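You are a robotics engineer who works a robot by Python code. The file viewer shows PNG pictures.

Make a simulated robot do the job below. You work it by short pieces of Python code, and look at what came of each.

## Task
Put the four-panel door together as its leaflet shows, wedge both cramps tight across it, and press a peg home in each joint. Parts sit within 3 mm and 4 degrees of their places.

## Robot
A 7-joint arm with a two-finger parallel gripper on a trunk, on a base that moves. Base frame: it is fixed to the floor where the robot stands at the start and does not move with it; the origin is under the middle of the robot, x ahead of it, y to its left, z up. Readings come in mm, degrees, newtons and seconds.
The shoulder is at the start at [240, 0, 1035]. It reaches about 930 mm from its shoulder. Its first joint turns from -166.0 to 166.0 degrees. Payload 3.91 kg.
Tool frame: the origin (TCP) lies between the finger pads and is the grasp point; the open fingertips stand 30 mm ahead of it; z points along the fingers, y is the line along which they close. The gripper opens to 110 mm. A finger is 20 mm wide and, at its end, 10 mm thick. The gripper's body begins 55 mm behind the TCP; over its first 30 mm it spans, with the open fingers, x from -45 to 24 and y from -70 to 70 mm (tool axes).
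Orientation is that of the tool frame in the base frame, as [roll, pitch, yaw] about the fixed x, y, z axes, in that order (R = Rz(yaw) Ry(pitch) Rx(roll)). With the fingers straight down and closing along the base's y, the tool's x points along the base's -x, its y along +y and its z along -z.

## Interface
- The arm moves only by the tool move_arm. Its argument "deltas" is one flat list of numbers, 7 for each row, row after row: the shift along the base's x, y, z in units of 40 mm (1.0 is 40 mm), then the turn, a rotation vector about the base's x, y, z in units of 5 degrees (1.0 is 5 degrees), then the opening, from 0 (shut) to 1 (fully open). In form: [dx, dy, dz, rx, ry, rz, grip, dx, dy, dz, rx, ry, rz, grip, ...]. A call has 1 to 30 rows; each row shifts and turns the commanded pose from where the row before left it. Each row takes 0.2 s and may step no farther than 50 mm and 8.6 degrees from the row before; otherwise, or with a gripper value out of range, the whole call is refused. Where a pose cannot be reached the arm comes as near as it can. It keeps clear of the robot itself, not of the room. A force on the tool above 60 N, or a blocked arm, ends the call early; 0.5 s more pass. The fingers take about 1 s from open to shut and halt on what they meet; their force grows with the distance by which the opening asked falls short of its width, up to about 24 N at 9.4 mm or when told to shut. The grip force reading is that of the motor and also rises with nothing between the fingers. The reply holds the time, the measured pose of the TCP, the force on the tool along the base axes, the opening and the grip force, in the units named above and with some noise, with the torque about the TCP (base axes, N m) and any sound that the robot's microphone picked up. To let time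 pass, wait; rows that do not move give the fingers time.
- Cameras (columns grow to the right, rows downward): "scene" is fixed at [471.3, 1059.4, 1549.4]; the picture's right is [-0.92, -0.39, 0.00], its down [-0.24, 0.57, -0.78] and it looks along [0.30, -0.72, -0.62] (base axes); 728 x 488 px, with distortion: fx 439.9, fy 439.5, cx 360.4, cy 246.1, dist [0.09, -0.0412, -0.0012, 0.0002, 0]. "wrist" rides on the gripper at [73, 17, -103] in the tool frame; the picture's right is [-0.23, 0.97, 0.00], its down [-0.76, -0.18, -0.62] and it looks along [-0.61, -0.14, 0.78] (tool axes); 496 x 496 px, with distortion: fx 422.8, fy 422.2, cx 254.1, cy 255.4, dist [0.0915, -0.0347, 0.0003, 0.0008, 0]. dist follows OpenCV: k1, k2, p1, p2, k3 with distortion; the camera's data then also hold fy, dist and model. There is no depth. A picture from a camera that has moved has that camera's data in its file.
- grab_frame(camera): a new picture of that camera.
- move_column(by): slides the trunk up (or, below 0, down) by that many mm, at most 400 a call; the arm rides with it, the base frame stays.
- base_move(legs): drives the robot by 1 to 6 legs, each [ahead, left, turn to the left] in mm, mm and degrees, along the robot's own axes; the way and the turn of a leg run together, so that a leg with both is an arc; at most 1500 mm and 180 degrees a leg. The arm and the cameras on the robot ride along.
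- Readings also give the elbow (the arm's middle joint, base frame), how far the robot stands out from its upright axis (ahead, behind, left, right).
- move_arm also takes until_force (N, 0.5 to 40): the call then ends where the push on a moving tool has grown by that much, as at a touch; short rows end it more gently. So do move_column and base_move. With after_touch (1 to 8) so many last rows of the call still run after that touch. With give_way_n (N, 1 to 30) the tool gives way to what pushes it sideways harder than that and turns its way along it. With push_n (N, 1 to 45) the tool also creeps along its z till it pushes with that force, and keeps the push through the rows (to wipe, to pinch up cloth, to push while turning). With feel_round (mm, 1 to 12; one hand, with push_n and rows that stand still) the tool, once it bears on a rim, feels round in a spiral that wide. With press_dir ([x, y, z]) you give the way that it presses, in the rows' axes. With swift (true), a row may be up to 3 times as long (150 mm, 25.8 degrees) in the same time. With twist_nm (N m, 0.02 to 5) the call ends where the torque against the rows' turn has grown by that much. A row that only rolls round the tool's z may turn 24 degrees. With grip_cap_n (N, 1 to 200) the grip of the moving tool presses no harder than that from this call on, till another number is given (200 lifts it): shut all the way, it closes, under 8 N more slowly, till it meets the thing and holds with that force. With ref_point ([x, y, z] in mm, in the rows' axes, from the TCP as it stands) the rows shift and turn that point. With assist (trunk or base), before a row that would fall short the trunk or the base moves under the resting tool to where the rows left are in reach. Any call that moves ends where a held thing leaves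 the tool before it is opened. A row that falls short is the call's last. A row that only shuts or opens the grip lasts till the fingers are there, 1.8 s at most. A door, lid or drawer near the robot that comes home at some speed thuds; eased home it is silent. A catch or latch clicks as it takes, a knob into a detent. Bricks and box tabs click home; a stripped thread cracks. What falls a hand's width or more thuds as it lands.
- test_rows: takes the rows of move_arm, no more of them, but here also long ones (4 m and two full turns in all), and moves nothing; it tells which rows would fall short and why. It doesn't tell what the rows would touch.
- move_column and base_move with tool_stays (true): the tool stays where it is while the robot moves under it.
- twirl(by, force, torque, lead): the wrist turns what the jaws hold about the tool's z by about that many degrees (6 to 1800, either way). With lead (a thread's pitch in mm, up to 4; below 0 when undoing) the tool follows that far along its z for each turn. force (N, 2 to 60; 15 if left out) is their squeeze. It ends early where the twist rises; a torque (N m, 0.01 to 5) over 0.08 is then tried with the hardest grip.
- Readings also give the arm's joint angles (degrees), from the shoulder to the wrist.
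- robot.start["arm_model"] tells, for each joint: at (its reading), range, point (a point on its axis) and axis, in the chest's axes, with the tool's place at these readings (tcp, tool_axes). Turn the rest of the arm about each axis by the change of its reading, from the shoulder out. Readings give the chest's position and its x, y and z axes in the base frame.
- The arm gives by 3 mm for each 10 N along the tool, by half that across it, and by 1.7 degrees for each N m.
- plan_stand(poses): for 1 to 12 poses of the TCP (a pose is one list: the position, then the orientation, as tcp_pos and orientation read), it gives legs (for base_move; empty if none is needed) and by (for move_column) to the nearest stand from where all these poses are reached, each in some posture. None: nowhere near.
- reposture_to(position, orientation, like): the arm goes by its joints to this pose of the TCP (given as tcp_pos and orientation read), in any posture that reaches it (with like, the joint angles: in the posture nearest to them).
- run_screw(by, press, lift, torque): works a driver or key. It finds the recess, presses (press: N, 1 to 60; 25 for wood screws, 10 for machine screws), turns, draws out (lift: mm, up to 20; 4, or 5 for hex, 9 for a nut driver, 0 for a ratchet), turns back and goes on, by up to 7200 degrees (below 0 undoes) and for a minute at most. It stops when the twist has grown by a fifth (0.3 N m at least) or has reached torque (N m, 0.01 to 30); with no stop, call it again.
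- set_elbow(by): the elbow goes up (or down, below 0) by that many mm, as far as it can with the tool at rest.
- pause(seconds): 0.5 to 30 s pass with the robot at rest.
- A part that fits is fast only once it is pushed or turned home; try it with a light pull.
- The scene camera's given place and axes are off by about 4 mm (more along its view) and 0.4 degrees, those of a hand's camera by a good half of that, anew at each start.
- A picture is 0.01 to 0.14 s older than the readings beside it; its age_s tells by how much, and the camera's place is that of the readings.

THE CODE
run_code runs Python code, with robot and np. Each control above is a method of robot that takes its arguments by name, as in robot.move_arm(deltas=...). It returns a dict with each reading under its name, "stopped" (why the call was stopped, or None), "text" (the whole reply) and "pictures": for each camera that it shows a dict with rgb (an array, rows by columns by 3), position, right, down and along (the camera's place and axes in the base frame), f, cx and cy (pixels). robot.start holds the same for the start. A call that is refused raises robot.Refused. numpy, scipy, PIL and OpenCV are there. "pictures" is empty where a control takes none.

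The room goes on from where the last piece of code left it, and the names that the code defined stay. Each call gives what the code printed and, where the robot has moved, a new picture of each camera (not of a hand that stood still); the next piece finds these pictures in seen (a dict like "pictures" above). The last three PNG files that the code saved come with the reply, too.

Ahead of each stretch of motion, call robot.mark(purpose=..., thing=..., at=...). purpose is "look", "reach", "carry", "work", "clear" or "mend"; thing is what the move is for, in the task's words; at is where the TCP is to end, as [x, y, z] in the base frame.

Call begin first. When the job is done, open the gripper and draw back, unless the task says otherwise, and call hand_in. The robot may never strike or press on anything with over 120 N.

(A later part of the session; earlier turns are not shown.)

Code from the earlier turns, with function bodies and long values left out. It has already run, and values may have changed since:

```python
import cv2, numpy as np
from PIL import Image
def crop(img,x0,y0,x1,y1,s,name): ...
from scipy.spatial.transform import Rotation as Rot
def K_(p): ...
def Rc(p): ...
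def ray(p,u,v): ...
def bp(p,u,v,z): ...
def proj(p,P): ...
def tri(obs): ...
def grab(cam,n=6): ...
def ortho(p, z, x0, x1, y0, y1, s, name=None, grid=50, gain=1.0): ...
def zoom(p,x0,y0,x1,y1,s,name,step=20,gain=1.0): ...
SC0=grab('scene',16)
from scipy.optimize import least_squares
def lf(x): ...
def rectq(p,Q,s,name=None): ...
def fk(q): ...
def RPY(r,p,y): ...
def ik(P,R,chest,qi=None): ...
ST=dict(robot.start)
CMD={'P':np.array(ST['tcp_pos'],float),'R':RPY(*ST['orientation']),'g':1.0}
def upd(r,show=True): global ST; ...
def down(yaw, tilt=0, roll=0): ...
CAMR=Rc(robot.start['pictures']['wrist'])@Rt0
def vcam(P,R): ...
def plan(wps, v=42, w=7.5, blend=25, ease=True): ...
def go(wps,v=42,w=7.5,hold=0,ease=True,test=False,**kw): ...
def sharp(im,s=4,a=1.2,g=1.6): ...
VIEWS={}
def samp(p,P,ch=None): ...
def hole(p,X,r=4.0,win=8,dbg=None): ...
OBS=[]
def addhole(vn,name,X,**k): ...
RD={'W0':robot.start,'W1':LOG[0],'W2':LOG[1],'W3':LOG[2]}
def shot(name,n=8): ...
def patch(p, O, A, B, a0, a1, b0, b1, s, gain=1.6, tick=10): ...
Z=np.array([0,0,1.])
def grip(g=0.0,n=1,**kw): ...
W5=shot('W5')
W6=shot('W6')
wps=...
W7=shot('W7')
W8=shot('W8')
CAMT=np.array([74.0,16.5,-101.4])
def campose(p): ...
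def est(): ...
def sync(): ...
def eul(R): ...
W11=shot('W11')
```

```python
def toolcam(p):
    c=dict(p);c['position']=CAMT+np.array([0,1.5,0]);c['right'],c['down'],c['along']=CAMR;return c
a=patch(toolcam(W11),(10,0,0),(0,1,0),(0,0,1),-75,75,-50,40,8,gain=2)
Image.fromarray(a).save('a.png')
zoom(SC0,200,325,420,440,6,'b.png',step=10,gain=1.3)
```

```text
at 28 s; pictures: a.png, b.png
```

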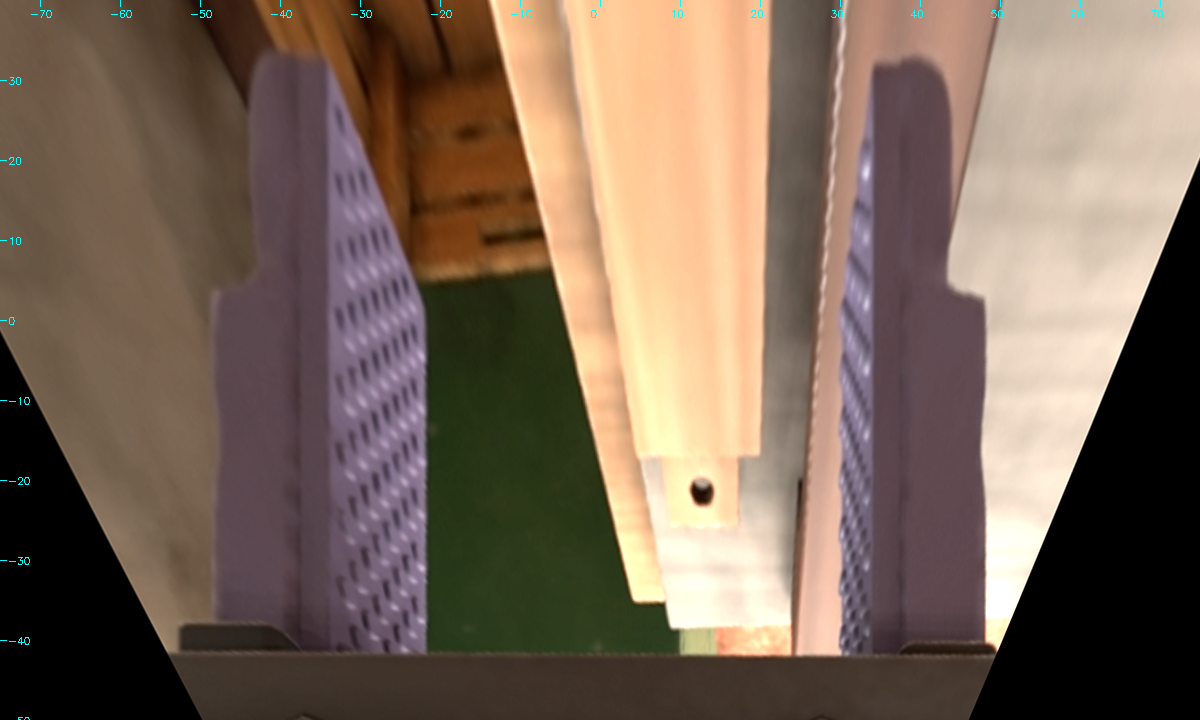

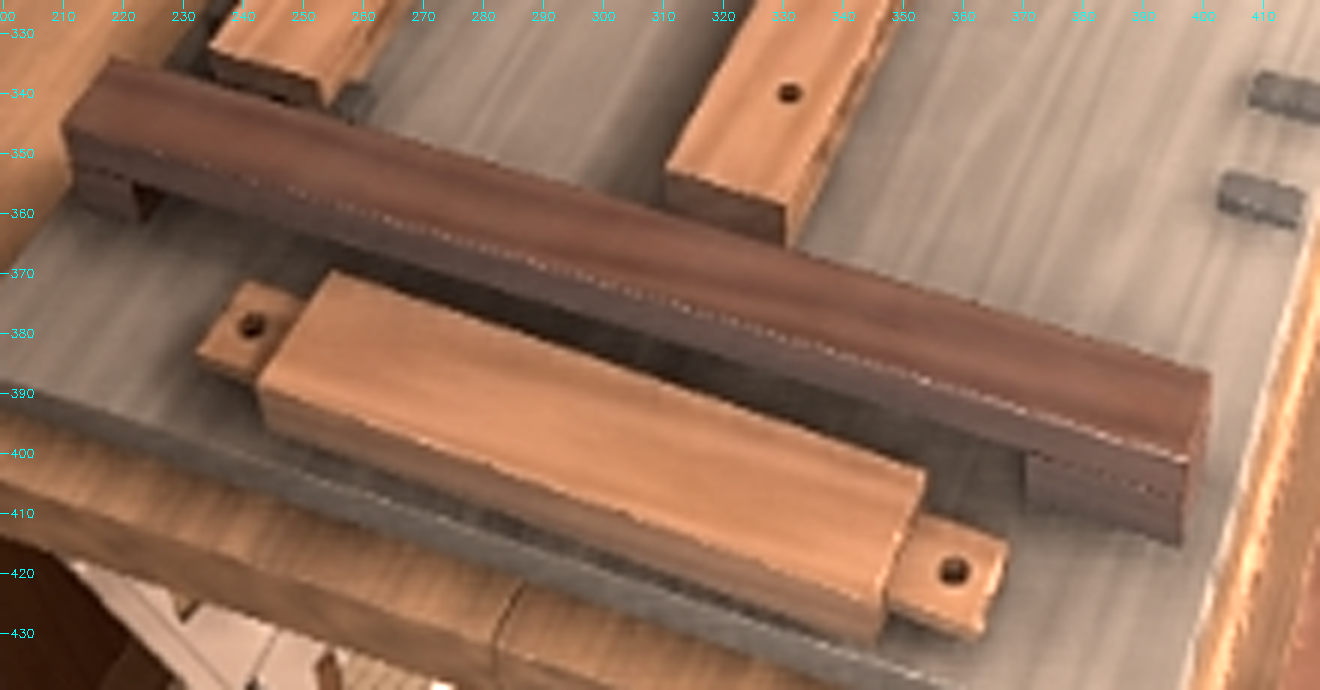

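```python
dbg=[]
addhole('W11','LT1',(624,692,852));addhole('S0','LT1',(632,685,852),win=6);addhole('S0','LT2',(860,694,852),win=6)
addhole('W0','AT1',(682,110,852));addhole('W1','AT1',(682,110,852));addhole('S0','AT1',(690,104,852),win=6)
addhole('W1','AT2',(910,120,852),win=10);addhole('W2','AT2',(910,120,852),win=10);addhole('W3','AT2',(910,120,852),win=10);addhole('W0','BT1',(684,-35,852))
for v in ['W6','W7','W8','W9']:
    P,R=campose(VIEWS[v]);X=P+R@np.array([0,-5,10.8]);c=addhole(v,'H'+v,X)
Image.fromarray(np.vstack([np.hstack(dbg[:7]),np.hstack(dbg[7:14])])).save('a.png')
```

```text
W11 LT1 [623.86 692.13 852.  ] 4.2
S0 LT1 [630.77 685.42 852.  ] 4.19
S0 LT2 [859.89 693.16 852.  ] 4.21
W0 AT1 [683.3  108.44 852.  ] 3.97
W1 AT1 [682.92 107.81 852.  ] 4.23
S0 AT1 [690.36 102.54 852.  ] 3.47
W1 AT2 [910.61 121.   852.  ] 4.4
W2 AT2 [909.9  123.04 852.  ] 4.46
W3 AT2 [901.34 116.84 852.  ] 5.05
W0 BT1 [685.62 -33.77 852.  ] 4.24
W6 HW6 [745.42 383.54 933.19] 4.07
W7 HW7 [925.16 396.56 891.72] 4.15
W8 HW8 [925.61 396.86 883.87] 4.14
W9 HW9 [923.1  397.23 883.98] 4.17
at 28 s; pictures: a.png
```

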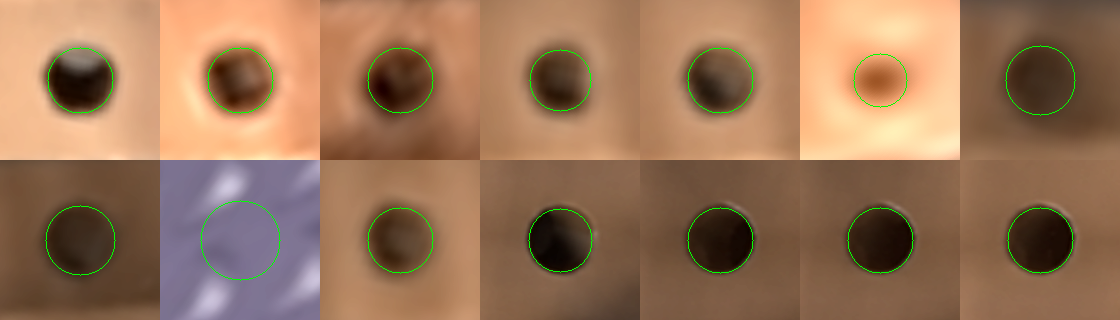

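```python
OBS=[o for o in OBS if not(o[0]=='W3' and o[1]=='AT2')]
ims=[patch(toolcam(VIEWS[v]),(10,0,0),(0,1,0),(0,0,1),-75,75,-5,40,8,gain=2) for v in('W5','W8','W9')]
Image.fromarray(np.vstack(ims)).save('a.png')
for v in('W4','W5','W8','W9'): print(v,VIEWS[v]['position'],campose(VIEWS[v])[0].round(1),eul(campose(VIEWS[v])[1]),[o[2].round(1) for o in OBS if o[0]==v])
```

```text
W4 [ 759.3  457.1 1059.7] [745.8 382.3 958.5] [1.7999e+02 1.4000e-01 9.2280e+01] [array([250.4, 117.8])]
W5 [761.8 457.5 971.8] [748.1 382.4 870.8] [-179.93    0.29   92.2 ] [array([234.5, 225.6])]
W8 [906.6 321.5 995.8] [919.1 396.6 894.7] [-179.98    0.2   -86.93] [array([235.7, 226. ])]
W9 [905.  321.4 995.9] [917.5 396.6 894.8] [179.99   0.22 -86.91] [array([238.5, 226.7])]
at 28 s; pictures: a.png
```

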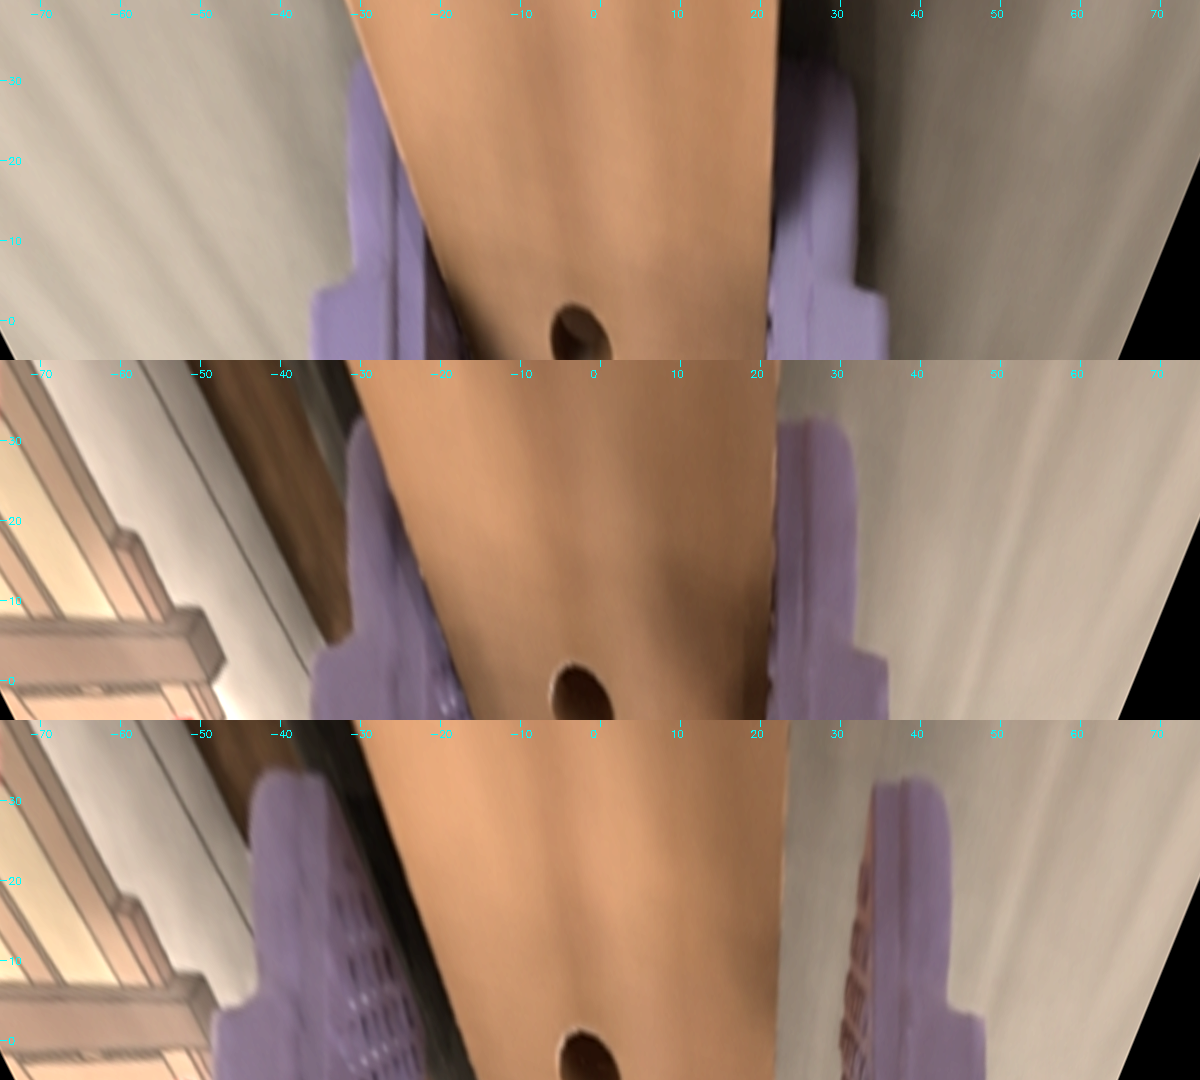

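```python
def fkw(r):
    pp,rr,_=fk(np.array(r['joint angles']));A=np.array(r['chest axes']).T
    return A@pp+np.array(r['chest position']),Rot.from_matrix(A@rr).as_matrix()
D=[]
for n in RD:
    r=RD[n];P,R=campose(VIEWS[n]);Pf,Rf=fkw(r);Rr=RPY(*r['orientation'])
    d=np.r_[np.array(r['tcp_pos'])-Pf,P-Pf,np.degrees(Rot.from_matrix(Rr@Rf.T).as_rotvec()),np.degrees(Rot.from_matrix(R@Rf.T).as_rotvec())];D.append(d)
    print(n,Pf.round(1),d.round(2).tolist(),r['chest position'])
D=np.array(D);print(D.mean(0).round(2),D.std(0).round(2))
print(W11['position'],seen['wrist']['position'],robot.grab_frame(camera='wrist')['pictures']['wrist']['position'])
```

```text
W0 [ 463.5  129.4 1127. ] [0.21, -0.14, 1.08, -0.72, -0.04, 1.71, -0.08, 0.06, -0.13, -0.08, 0.06, -0.13] [139.5, -0.1, 1034.8]
W1 [ 589.2  286.5 1126.5] [0.01, 0.22, 2.0, 1.15, 0.0, 0.53, 0.02, 0.04, -0.03, -0.12, 0.04, -0.04] [264.7, 158.1, 1034.4]
W2 [ 738.8  250.3 1119.6] [0.02, -0.3, 1.05, -0.26, -0.27, 0.84, -0.0, -0.04, -0.23, -0.08, -0.06, -0.22] [264.8, 158.4, 1034.0]
W3 [ 756.5  379.  1058.2] [0.76, -0.19, 0.3, 0.56, 0.62, 0.59, -0.02, -0.04, 0.08, -0.04, 0.03, -0.04] [264.8, 158.3, 1034.0]
W4 [746.1 381.6 959.1] [1.2, 0.73, -0.7, -0.32, 0.68, -0.62, -0.1, 0.02, 0.13, -0.05, 0.11, -0.1] [264.8, 157.8, 1036.6]
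W5 [747.8 381.8 871.6] [0.63, 1.09, -0.4, 0.28, 0.59, -0.81, 0.1, 0.06, -0.04, -0.09, 0.12, -0.14] [264.8, 157.8, 1036.6]
W6 [751.9 383.3 945.1] [0.85, 0.59, -1.28, 0.32, 0.1, -1.09, 0.03, 0.05, -0.04, -0.06, 0.11, -0.14] [264.9, 157.8, 1036.5]
W7 [919.2 395.1 903.2] [-0.36, 1.43, -0.03, -0.5, 1.23, -0.72, 0.02, -0.06, -0.2, 0.1, -0.21, -0.16] [266.1, 157.8, 1034.8]
W8 [918.5 394.4 895.6] [-0.14, 0.51, -1.5, 0.6, 2.24, -0.94, -0.05, -0.05, -0.11, -0.05, -0.08, -0.14] [266.0, 157.8, 1034.7]
W9 [919.  394.8 894.5] [0.29, 0.07, -1.39, -1.55, 1.74, 0.29, -0.05, 0.09, -0.1, -0.03, -0.01, -0.1] [266.0, 157.8, 1034.8]
W10 [ 859.4  466.7 1010.8] [-0.05, 1.02, -0.97, -1.0, 2.78, -0.44, 0.0, 0.07, -0.11, 0.11, 0.01, -0.19] [265.9, 157.7, 1034.8]
W11 [743.3 695.6 989.4] [-0.59, 0.78, -0.28, -1.84, 0.49, -0.08, 0.01, 0.17, -0.05, 0.11, 0.08, -0.16] [265.9, 157.7, 1034.8]
[ 0.24  0.48 -0.18 -0.27  0.85 -0.06 -0.01  0.03 -0.07 -0.02  0.02 -0.13] [0.51 0.53 1.06 0.87 0.92 0.82 0.05 0.07 0.1  0.08 0.09 0.05]
[ 816.   681.6 1090.6] [ 816.   681.6 1090.6] [ 816.   681.6 1090.6]
at 28 s; pictures: none, as the robot has not moved
```

```python
def vpose(n):
    P,R=campose(VIEWS[n]);r=RD[n]
    return .6*np.array(r['tcp_pos'])+.4*P,Rot.from_matrix([R,RPY(*r['orientation'])]).mean().as_matrix()
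def est():
    P,R=campose(robot.grab_frame(camera='wrist')['pictures']['wrist'])
    return .6*np.array(ST['tcp_pos'])+.4*P,Rot.from_matrix([R,RPY(*ST['orientation'])]).mean().as_matrix()
def sync(a=1.0):
    P,R=est();CMD['P']=CMD['P']+a*(P-CMD['P']);CMD['R']=Rot.from_rotvec(a*Rot.from_matrix(R@CMD['R'].T).as_rotvec()).as_matrix()@CMD['R']
def rv(v): return Rot.from_rotvec(np.radians(v)).as_matrix()
CAL={'w':np.zeros(6),'s':np.zeros(6),'d':{}}
def mkcam(n,w=None,s=None,d=None):
    p=dict(VIEWS[n]);w=CAL['w'] if w is None else w;s=CAL['s'] if s is None else s
    if n[0]=='S':
        p['position']=np.array(SC0['position'])+s[:3];A=Rc(SC0)@rv(s[3:]).T
    else:
        d=CAL['d'].get(n,np.zeros(6)) if d is None else d
        P,R=VP[n] if n in VP else vpose(n);P=P+d[:3];R=rv(d[3:])@R
        p['position']=P+R@(CAMT+w[:3]);A=CAMR@rv(w[3:]).T@R.T;p['P']=P;p['R']=R
    p['right'],p['down'],p['along']=A;return p
def tcam(n,w=None):
    p=dict(VIEWS[n]);w=CAL['w'] if w is None else w
    p['position']=CAMT+w[:3];p['right'],p['down'],p['along']=CAMR@rv(w[3:]).T;return p
VP={}
TOBS=[((10,-55.05,30),(92.3,195.7)),((-10,-55.05,30),(115.3,238.3)),((10,55.05,30),(415.7,127.7)),((-10,55.05,30),(414.5,181)),
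      ((10,-40.6,30),(130.7,188.3)),((-10,-40.6,30),(151.3,232)),((10,40.6,30),(368.3,138))]
PTS={}
ZT={'F1':0,'F2':0,'F3':0,'N1':0,'N2':0,'N3':0,'LT1':-8.5,'LT2':-8.5,'AT1':-8.5,'AT2':-8.5,'BT1':-8.5}
EXTRA=[]
def ba(verbose=True):
    obs=[o for o in OBS if o[1] in ZT]
    names=sorted({o[1] for o in obs});vs=sorted({o[0] for o in obs if o[0][0]!='S'})
    for v in vs: VP[v]=vpose(v)
    for n in names:
        if n not in PTS:
            o=[o for o in obs if o[1]==n][-1];PTS[n]=bp(mkcam(o[0]),*o[2],860+(ZT[n] or 0))
    x0=np.r_[CAL['w'],CAL['s'],CAL.get('z',860.),np.concatenate([PTS[n] for n in names]),np.zeros(6*len(vs))]
    def un(x):
        return x[:6],x[6:12],x[12],dict(zip(names,x[13:13+3*len(names)].reshape(-1,3))),dict(zip(vs,x[13+3*len(names):].reshape(-1,6)))
    def f(x):
        w,s,z,X,d=un(x);cams={v:mkcam(v,w,s,d.get(v)) for v in {o[0] for o in obs}}
        r=[(proj(cams[v],X[n])[0]-uv)/.3 for v,n,uv in obs]
        tc=tcam('W3',w)
        r+=[(proj(tc,P)[0]-uv)/3. for P,uv in TOBS]
        r+=[w/np.array([2,2,2,.25,.25,.25]),s/np.array([5,5,5,.4,.4,.4])]
        r+=[d[v]/np.array([.4,.4,.4,.05,.05,.05]) for v in vs]
        r+=[[(X[n][2]-z-ZT[n])/(.1 if ZT[n]==0 else .4)] for n in names if ZT[n] is not None]
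        r+=[(X['F1']+X['F3']-2*X['F2'])/.1,(X['N1']+X['N3']-2*X['N2'])/.1,[(np.linalg.norm(X['F1']-X['F3'])-np.linalg.norm(X['N1']-X['N3']))/.1]]
        for e in EXTRA: r.append(e(w,s,z,X,d,tc))
        return np.concatenate(r)
    S=least_squares(f,x0,loss='soft_l1',f_scale=1.5,x_scale='jac')
    w,s,z,X,d=un(S.x);CAL.update(w=w,s=s,z=z,d=d);PTS.update(X)
    sd=np.sqrt(np.diag(np.linalg.inv(S.jac.T@S.jac)))
    print('w',w.round(2),sd[:6].round(2),'s',s.round(2),'z',z.round(2),sd[12].round(2),'cost',S.cost.round(1))
    if verbose:
        for i,n in enumerate(names): print(n,X[n].round(2),sd[13+3*i:16+3*i].round(2),[(v,(proj(mkcam(v),X[n])[0]-uv).round(1).tolist()) for v,m,uv in obs if m==n])
        print([(proj(tcam('W3'),P)[0]-uv).round(1).tolist() for P,uv in TOBS])
    a=PTS['F1']-PTS['F3'];print('pitch',np.linalg.norm(a)/2,'theta',np.degrees(np.arctan2(-a[0],a[1])))
ba()
```

```text
w [-0.73  0.67  0.2  -0.02 -0.12 -0.29] [0.51 0.54 0.66 0.12 0.14 0.09] s [-4.73  2.19 -1.89  0.04 -0.02 -0.07] z 862.06 1.02 cost 5.9
AT1 [684.13 110.76 853.73] [0.69 0.81 1.05] [('W0', [-0.1, -0.1]), ('W1', [0.1, -0.0]), ('S0', [-0.2, -0.0])]
AT2 [911.85 124.74 853.56] [0.98 0.88 1.1 ] [('W1', [0.0, 0.0]), ('W2', [-0.0, -0.0])]
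BT1 [687.41 -30.76 853.56] [1.05 1.1  1.09] [('W0', [0.0, -0.0])]
F1 [901.53 574.81 862.06] [0.8  0.58 1.02] [('S0', [-0.0, -0.1])]
F2 [912.86 395.91 862.06] [0.57 0.47 1.02] [('S0', [0.1, -0.1]), ('W3', [0.1, -0.1])]
F3 [924.19 217.01 862.05] [0.75 0.71 1.02] [('S0', [0.3, 0.0]), ('W3', [-0.1, 0.1]), ('W2', [0.1, 0.1])]
LT1 [624.78 690.12 853.76] [0.7  0.56 1.1 ] [('W11', [0.0, -0.1]), ('S0', [0.1, 0.1])]
LT2 [853.03 697.22 853.56] [1.06 0.96 1.09] [('S0', [-0.0, 0.0])]
N1 [737.37 561.92 862.07] [0.5  0.49 1.02] [('S0', [-0.0, 0.1])]
N2 [746.23 382.89 862.06] [0.39 0.39 1.02] [('S0', [-0.0, -0.1]), ('W3', [-0.1, 0.1]), ('W1', [-0.1, -0.1]), ('W4', [-0.0, -0.0])]
N3 [755.08 203.85 862.06] [0.56 0.69 1.01] [('S0', [-0.1, 0.0]), ('W3', [-0.0, -0.1]), ('W1', [-0.0, 0.0]), ('W0', [0.1, 0.1])]
[[0.5, -0.0], [1.8, 1.9], [-1.2, 0.2], [-1.0, 2.0], [1.1, -0.4], [1.8, 1.4], [-0.9, 0.4]]
pitch 179.25570231963272 theta 3.6238391339139695
at 28 s; pictures: none, as the robot has not moved
```

```python
S=mkcam('S0');ZB=838.
b=bp(S,396.2,415.3,ZB);print(b)
for z in (876,880,884): print(z,[bp(S,*uv,z).round(1)[:2].tolist() for uv in [(397.2,400.8),(401.2,386.5),(218,334.3),(210,345.8)]])
th=np.radians(3.6);U=np.array([np.cos(th),np.sin(th),0]);V=np.array([-np.sin(th),np.cos(th),0])
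a=np.radians(2.7);A=np.array([np.cos(a),np.sin(a),0])
i1=patch(S,[b[0],b[1],0],A,Z,-10,385,825,895,3.6,gain=1.5)
Image.fromarray(i1).save('a.png')
c=mkcam('W11')
i2=ortho(c,862,600,800,620,730,5,grid=10,gain=1.4);i3=ortho(c,880,600,800,620,730,5,grid=10,gain=1.4)
Image.fromarray(np.hstack([i2,i3])).save('b.png');print(c['position'])
```

```text
[571.60414729 648.82907891 838.        ]
876 [[572.8, 645.5], [575.2, 616.8], [941.2, 641.7], [937.8, 670.3]]
880 [[572.2, 648.0], [574.6, 619.4], [938.4, 644.2], [935.0, 672.6]]
884 [[571.6, 650.4], [573.9, 622.1], [935.6, 646.7], [932.2, 674.9]]
[ 816.24728247  681.15341501 1090.13738271]
at 28 s; pictures: a.png, b.png
```

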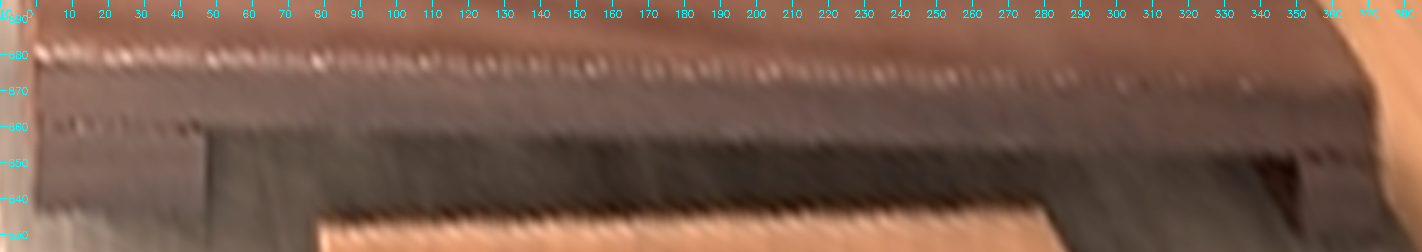

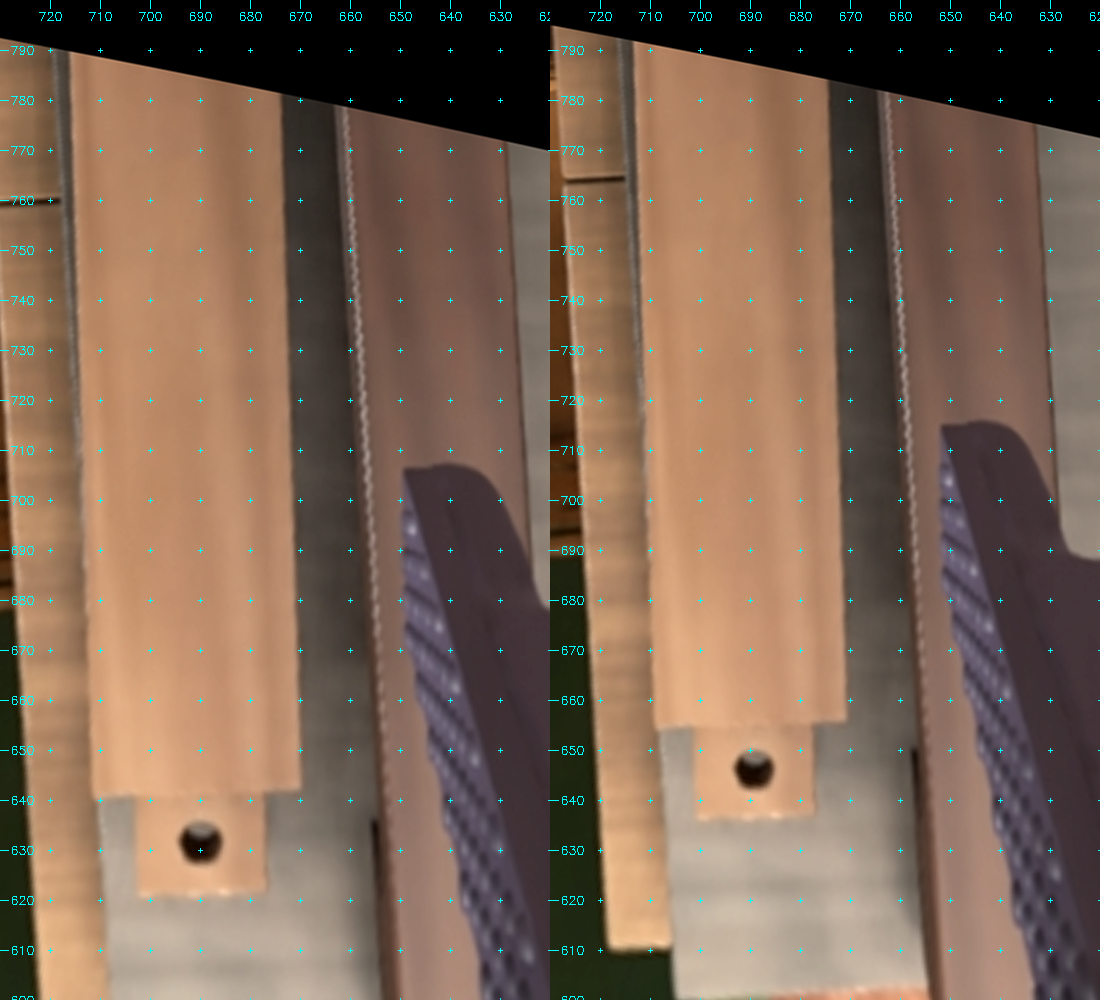

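```python
def dirs(deg):
    a=np.radians(deg);return np.array([np.cos(a),np.sin(a),0]),np.array([-np.sin(a),np.cos(a),0])
sync()
go([((739.5,696,918),down(1.8),.455)],hold=2)
sync(.7);print(CMD['P'].round(1))
shot('W12');c=mkcam('W12')
i2=ortho(c,862,660,790,640,740,6,grid=10,gain=1.4);i3=ortho(c,880,660,790,640,740,6,grid=10,gain=1.4)
Image.fromarray(np.hstack([i2,i3])).save('b.png')
```

```text
t 28.8 P [737.3, 695.4, 918.7] O [-180.0, -0.4, 2.0] F [0.3, 0.0, -0.1] T [0.03, -0.01, 0.01] w 49.8 0.0 q [-25.0, 102.0, -95.0, 60.0, -78.0, 92.0, 83.0] stop: None
    ['mean force: [0.32, -0.09, -0.16]', "joints allow a turn about the tool's z of: [90.0, -250.0]"]
[737.4 695.3 918.2]
at 29 s; pictures: scene, wrist, b.png
```

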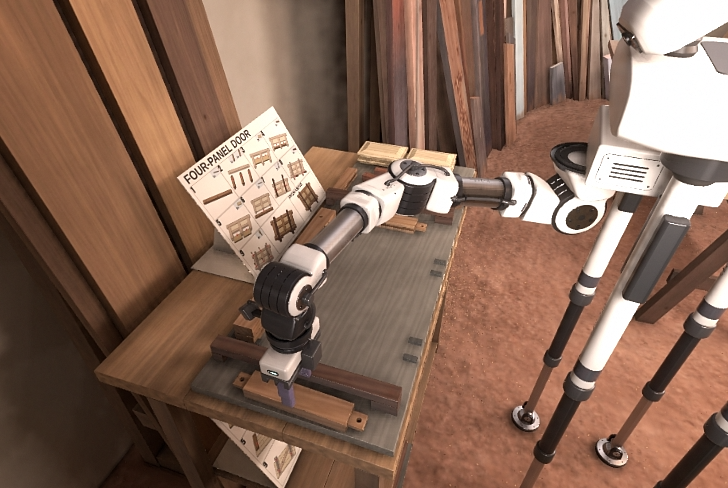

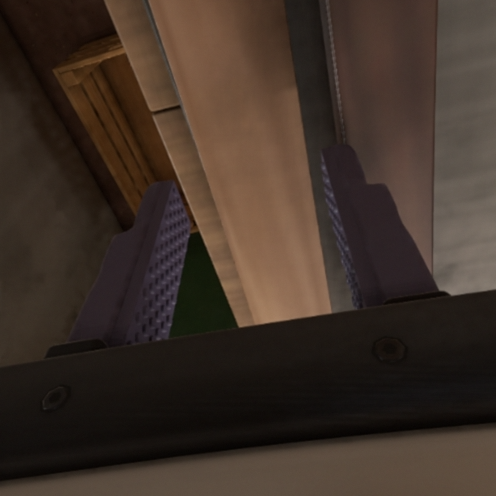

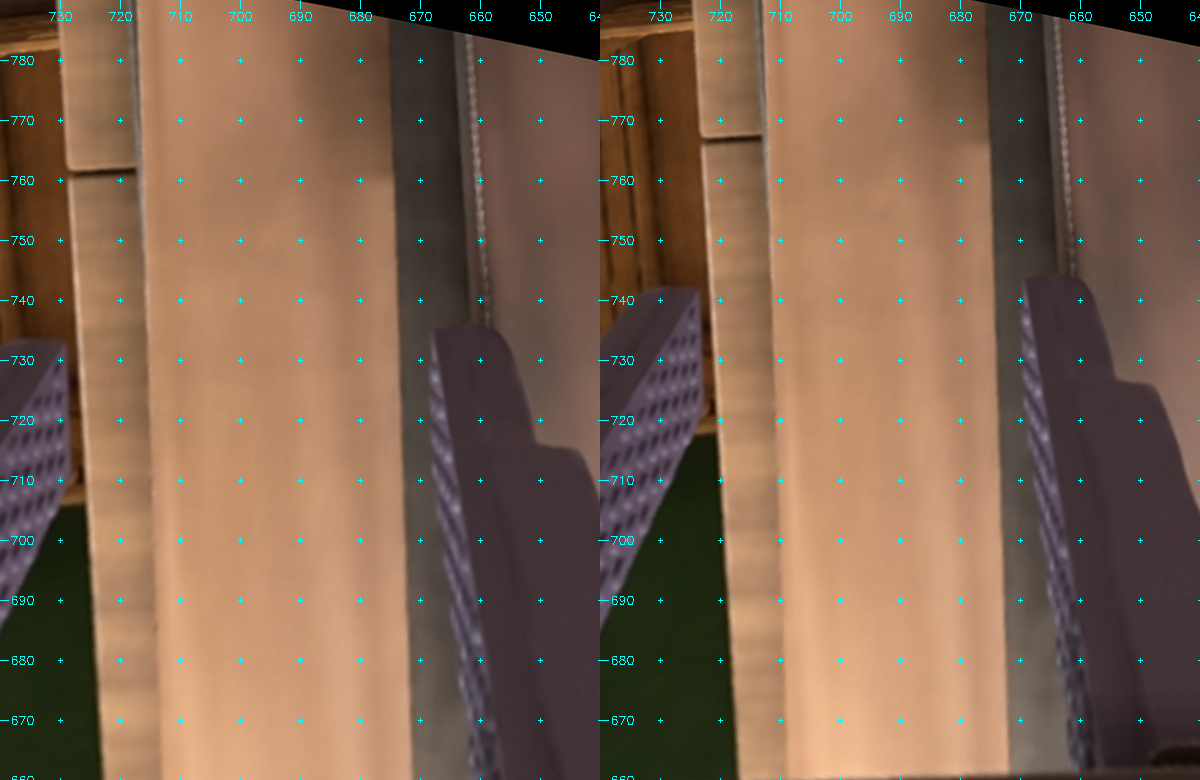

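```python
go([((739,697,910),down(1.8),None),((739,697,884.5),None,None),((739,703,884),None,None),((739,703,872),None,None)],v=5,ease=False,until_force=6)
if not ST['stopped']:
    grip(0)
shot('W13')
```

```text
t 30.0 P [742.2, 696.7, 913.7] O [179.7, 0.1, 2.0] F [-0.6, 0.5, 0.3] T [-0.01, 0.01, 0.02] w 50.1 0.0 q [-26.0, 101.0, -95.0, 58.0, -78.0, 92.0, 82.0] stop: stopped in row 3: the force on the tool changed by as much as was asked; the commanded pose now lies on the row's line, as far along as the tool got
    ["joints allow a turn about the tool's z of: [90.0, -250.0]", "stopped in row 3: the force on the tool changed by as much as was asked; the commanded pose now lies on the row's line, as far along as the tool got"]
at 30 s; pictures: scene, wrist
```

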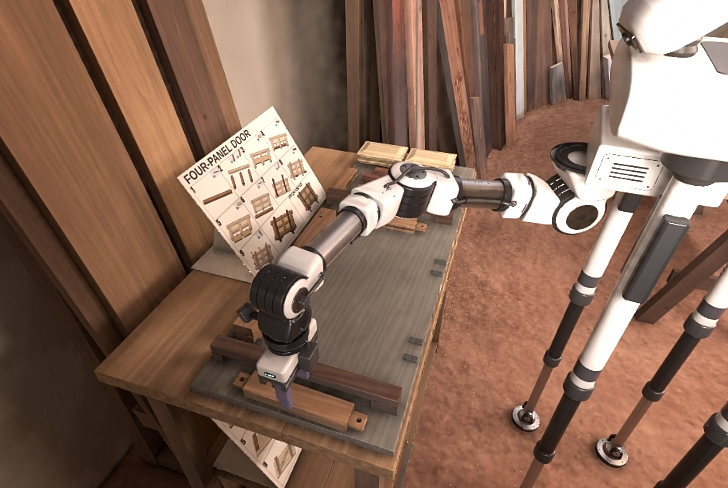

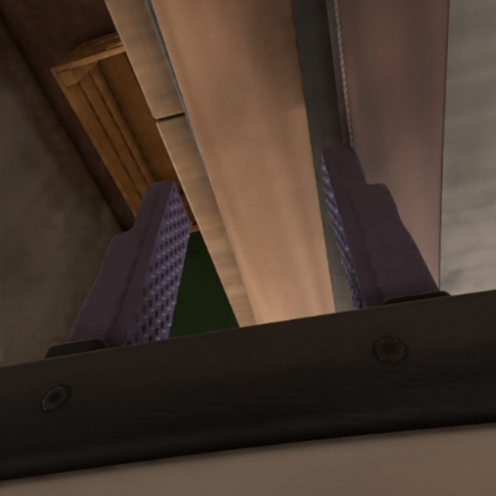

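```python
c=mkcam('W13');print(c['P'],eul(c['R']))
ims=[]
for z in (861,883):
    im=ortho(c,z,690,790,645,725,7,grid=10,gain=1.8);ims.append(im)
Image.fromarray(np.hstack(ims)).save('b.png')
```

```text
[741.52993118 696.73158793 913.86063216] [1.7977e+02 7.0000e-02 1.9800e+00]
at 30 s; pictures: b.png
```

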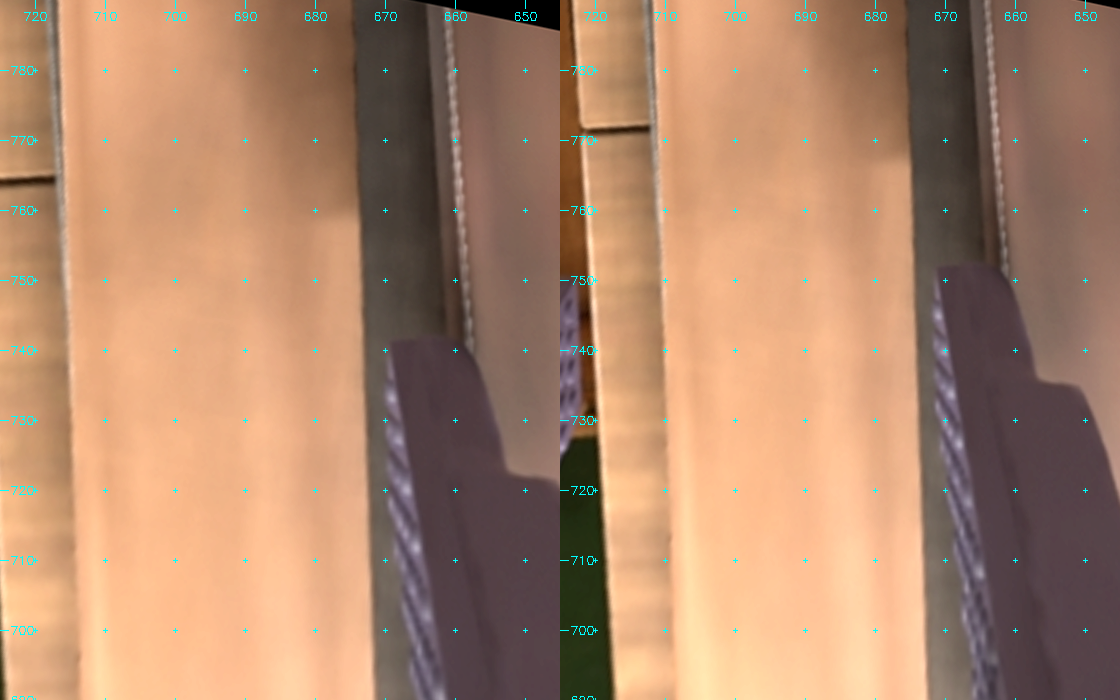

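```python
sync()
go([((740,700.5,914),down(2),None),((739,700.5,897),None,None),((739,689.5,897),None,None),((739,695,896),None,None),((739,695,872),None,None)],v=5,ease=False,until_force=8)
if not ST['stopped']:
    grip(0)
shot('W14');
```

```text
t 33.1 P [739.6, 695.2, 884.0] O [-179.8, 0.2, 2.0] F [-0.8, 0.2, 0.4] T [-0.01, 0.01, -0.03] w 49.9 0.0 q [-25.0, 99.0, -96.0, 61.0, -79.0, 89.0, 83.0] stop: stopped in row 13: the force on the tool changed by as much as was asked; the commanded pose now lies on the row's line, as far along as the tool got
    ["joints allow a turn about the tool's z of: [90.0, -250.0]", "stopped in row 13: the force on the tool changed by as much as was asked; the commanded pose now lies on the row's line, as far along as the tool got"]
at 33 s; pictures: scene, wrist
```

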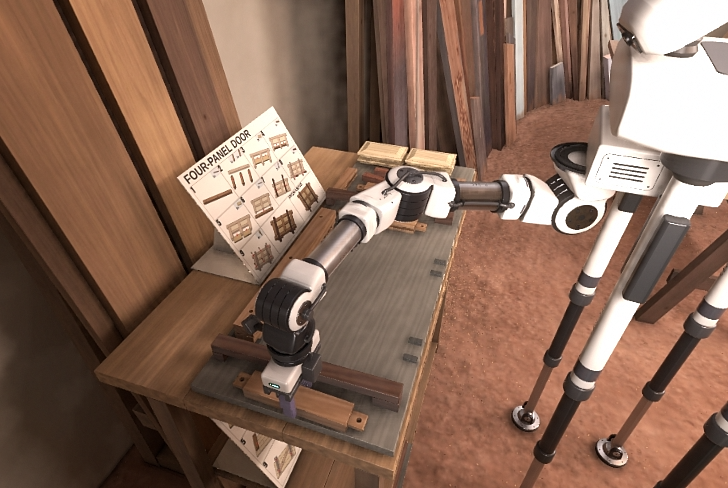

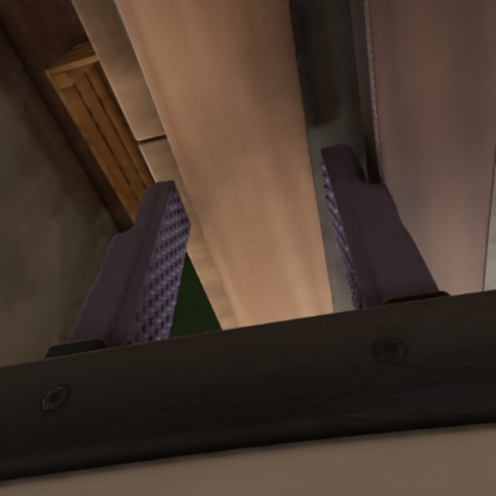

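```python
sync()
go([((739,699.5,884.5),down(2),None)],v=5,ease=False,hold=1)
go([((739,699.5,872),None,None)],v=5,ease=False,until_force=8)
if not ST['stopped']:
    grip(0)
shot('W15');
```

```text
t 33.7 P [739.3, 698.8, 884.8] O [-179.8, -0.2, 2.0] F [0.1, -1.5, 2.1] T [-0.09, -0.04, 0.02] w 49.8 1.2 q [-25.0, 99.0, -96.0, 60.0, -79.0, 89.0, 83.0] stop: None
    ["joints allow a turn about the tool's z of: [90.0, -250.0]"]
t 34.7 P [739.1, 699.2, 884.4] O [-179.9, -0.2, 2.0] F [-0.1, -0.9, 1.8] T [-0.15, 0.01, 0.02] w 50.0 0.0 q [-26.0, 99.0, -96.0, 60.0, -79.0, 89.0, 83.0] stop: stopped in row 3: the force on the tool changed by as much as was asked; the commanded pose now lies on the row's line, as far along as the tool got
    ["joints allow a turn about the tool's z of: [90.0, -250.0]", "stopped in row 3: the force on the tool changed by as much as was asked; the commanded pose now lies on the row's line, as far along as the tool got"]
at 35 s; pictures: scene, wrist
```

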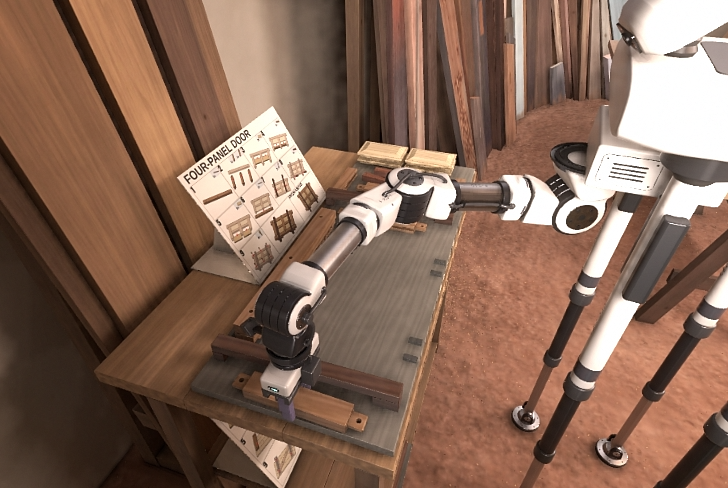

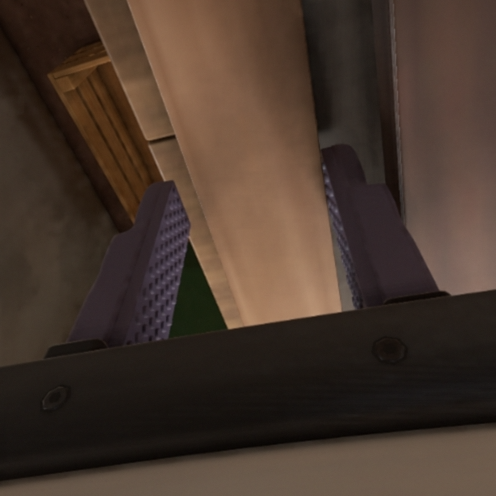

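```python
ims=[]
for n in ('W14','W15'):
    c=mkcam(n);print(c['P'],eul(c['R']))
    ims.append(np.hstack([ortho(c,z,700,780,630,725,7,grid=10,gain=1.8) for z in (861,884)]))
Image.fromarray(np.vstack(ims)).save('b.png')
zoom(grab('scene'),240,330,340,430,9,'a.png',gain=1.3);
```

```text
[738.68715543 694.8167754  884.67762034] [-179.77    0.22    2.  ]
[738.16239017 699.5445926  884.48443026] [-179.93   -0.18    1.97]
at 35 s; pictures: b.png, a.png
```

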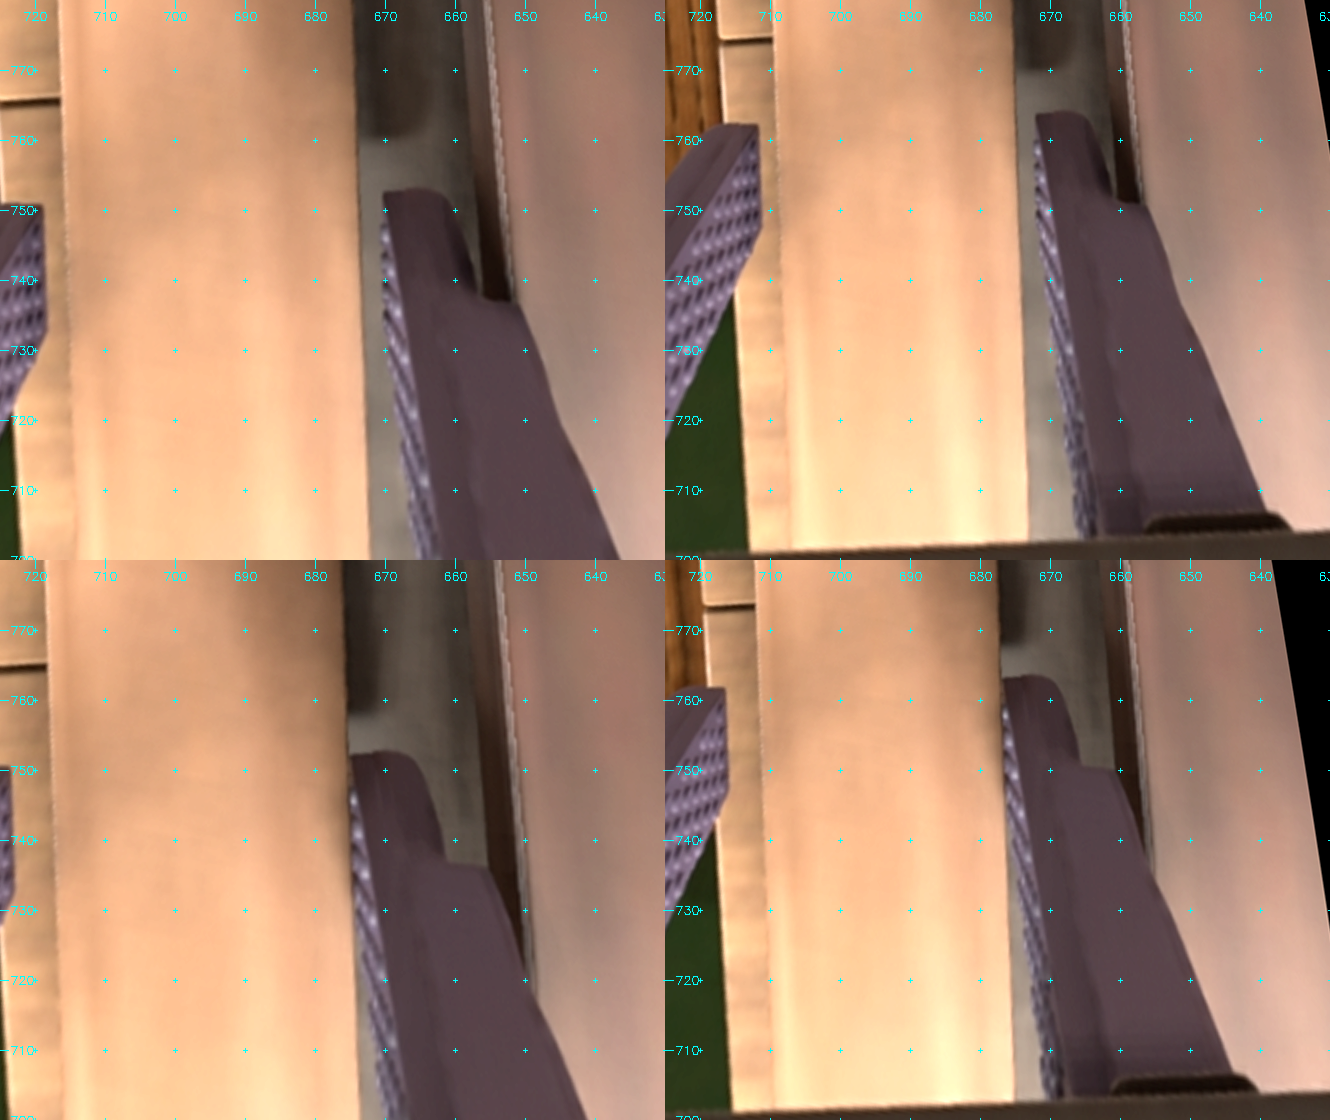

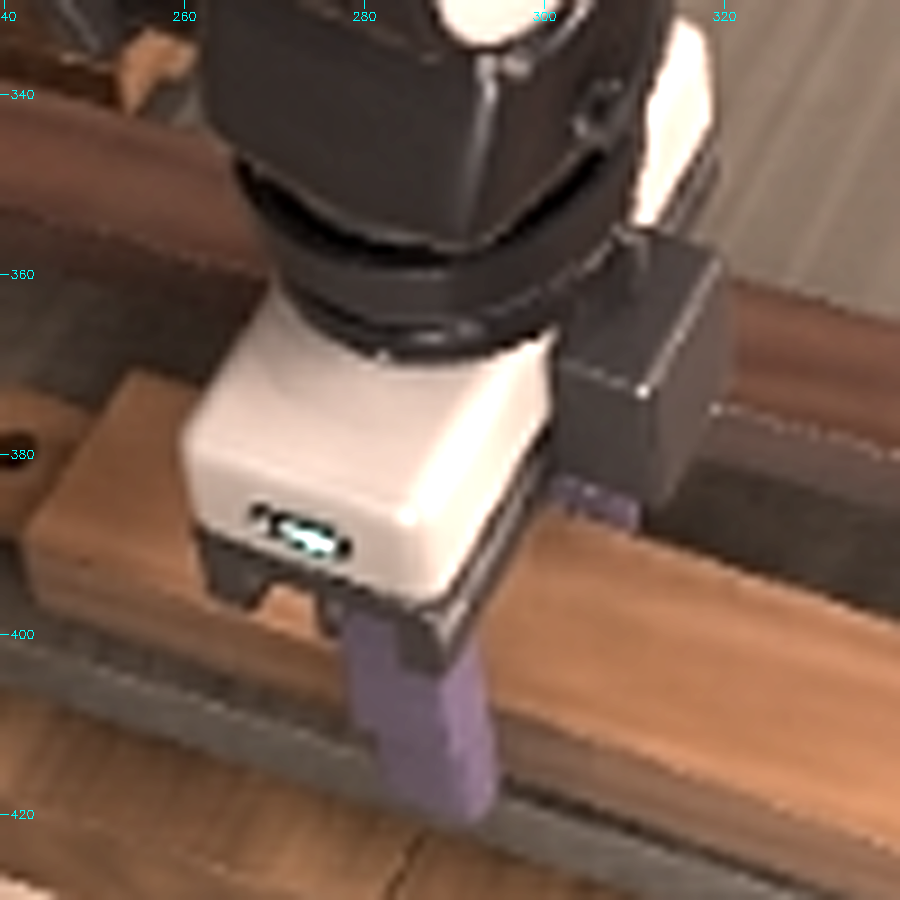

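```python
sync()
go([((739,704.5,886),down(2),None)],v=6,ease=False)
go([((739,704.5,872),None,None)],v=5,ease=False,until_force=8)
if not ST['stopped']:
    grip(0)
shot('W16');
```

```text
t 35.5 P [739.4, 704.1, 886.1] O [-179.8, -0.3, 2.1] F [0.5, 0.8, 0.1] T [0.03, 0.01, -0.01] w 50.0 0.0 q [-27.0, 99.0, -96.0, 59.0, -79.0, 89.0, 82.0] stop: None
    ["joints allow a turn about the tool's z of: [90.0, -250.0]"]
t 36.6 P [739.4, 704.8, 871.8] O [-179.8, -0.3, 2.1] F [-1.1, -0.5, 0.0] T [0.03, -0.01, -0.01] w 50.0 0.1 q [-27.0, 98.0, -97.0, 58.0, -80.0, 88.0, 82.0] stop: None
    ["joints allow a turn about the tool's z of: [90.0, -250.0]"]
t 37.8 P [739.8, 704.5, 871.6] O [179.9, 0.0, 2.0] F [-0.1, 0.3, -1.0] T [0.01, -0.09, -0.01] w 41.6 23.9 q [-27.0, 98.0, -97.0, 58.0, -80.0, 88.0, 82.0] stop: None
    ['mean force: [0.0, -0.04, -0.14]', "joints allow a turn about the tool's z of: [90.0, -250.0]"]
at 38 s; pictures: scene, wrist
```

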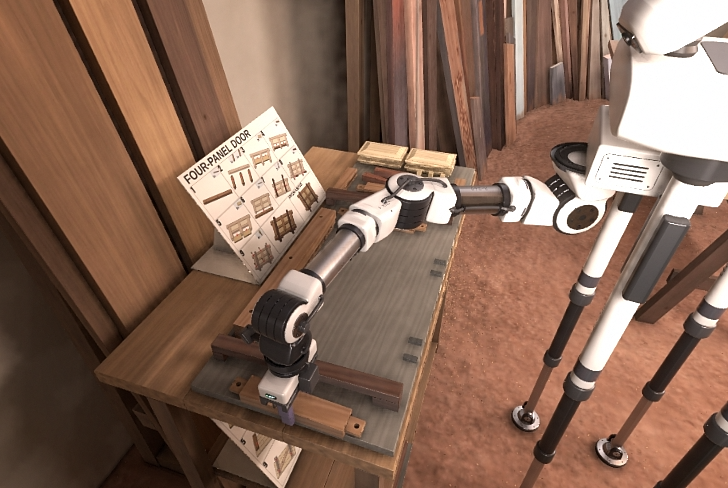

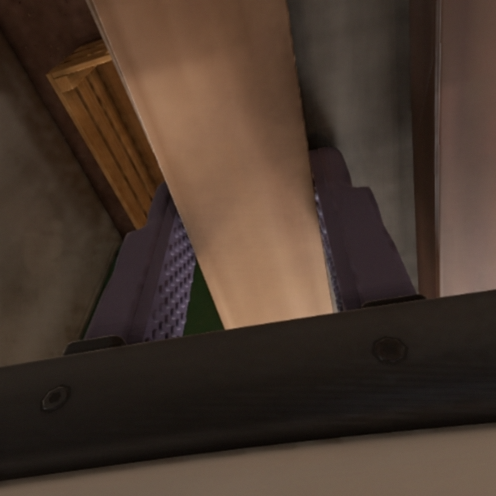

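```python
TH=3.62;U,V=dirs(TH);O=PTS['F2'].copy();O[2]=0
def D(u,v,z): return O+u*U+v*V+z*Z
def toD(P): return np.array([(P-O)@U,(P-O)@V,P[2]])
sync()
robot.mark(purpose='carry',thing='left rail',at=D(-115,179.5,872).round().tolist())
go([((739.5,704.5,925),None,0),((741,690,942),None,0),((748,585,942),down(TH),0),(D(-152,179.5,920),None,0),(D(-152,179.5,878),None,0)],v=36,hold=1)
shot('W17');c=mkcam('W17');print(toD(c['P']).round(1),eul(c['R']))
def edges(p,O_,A,B,a0,a1,b,hw=4,n=25,pol=None):
    # find edge offset along B near b, for stations along A; returns line fit (offset at a=0, slope deg, rms)
    aa=np.linspace(a0,a1,n);bb=np.arange(b-hw,b+hw,.1)
    P=np.array(O_)+aa[:,None,None,None]*A+bb[None,:,None,None]*B+np.linspace(-1,1,5)[None,None,:,None]*A
    I=np.stack([samp(p,P,ch).mean(-1) for ch in range(3)],-1)
    from scipy.ndimage import gaussian_filter1d
    G=gaussian_filter1d(I,4,axis=1,order=1)
    g=np.linalg.norm(G,axis=-1) if pol is None else pol*(G[...,0]*1.0+G[...,1]*.3-G[...,2]*.3)
    e=bb[np.argmax(g[:,3:-3],1)+3]
    s=least_squares(lambda x:x[0]+x[1]*aa-e,[np.median(e),0],loss='cauchy',f_scale=.2)
    return np.array([s.x[0],np.degrees(s.x[1]),np.median(np.abs(s.fun))]).round(2)
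t=tcam('W17');ex,ey,ez=np.eye(3)
print(edges(t,(0,0,10.5),ex,ey,-30,45,21),edges(t,(0,0,10.5),ex,ey,-30,45,-21))
t=tcam('W6')
print(edges(t,(0,0,10),ex,ey,-30,45,21),edges(t,(0,0,10),ex,ey,-30,45,-21))
```

```text
t 40.2 P [751.0, 565.2, 877.1] O [-180.0, 0.1, 3.2] F [0.2, -0.5, 0.2] T [0.01, 0.03, 0.06] w 41.6 23.9 q [-2.0, 101.0, -95.0, 89.0, -78.0, 86.0, 87.0] stop: None
    ["joints allow a turn about the tool's z of: [90.0, -260.0]"]
[-151.4  179.3  877.3] [-1.7992e+02  1.1000e-01  3.1500e+00]
[20.6   0.3   0.08] [-2.154e+01 -1.000e-01  2.000e-02]
[20.96 -0.63  0.08] [-21.36   0.15   0.08]
at 40 s; pictures: scene, wrist
```

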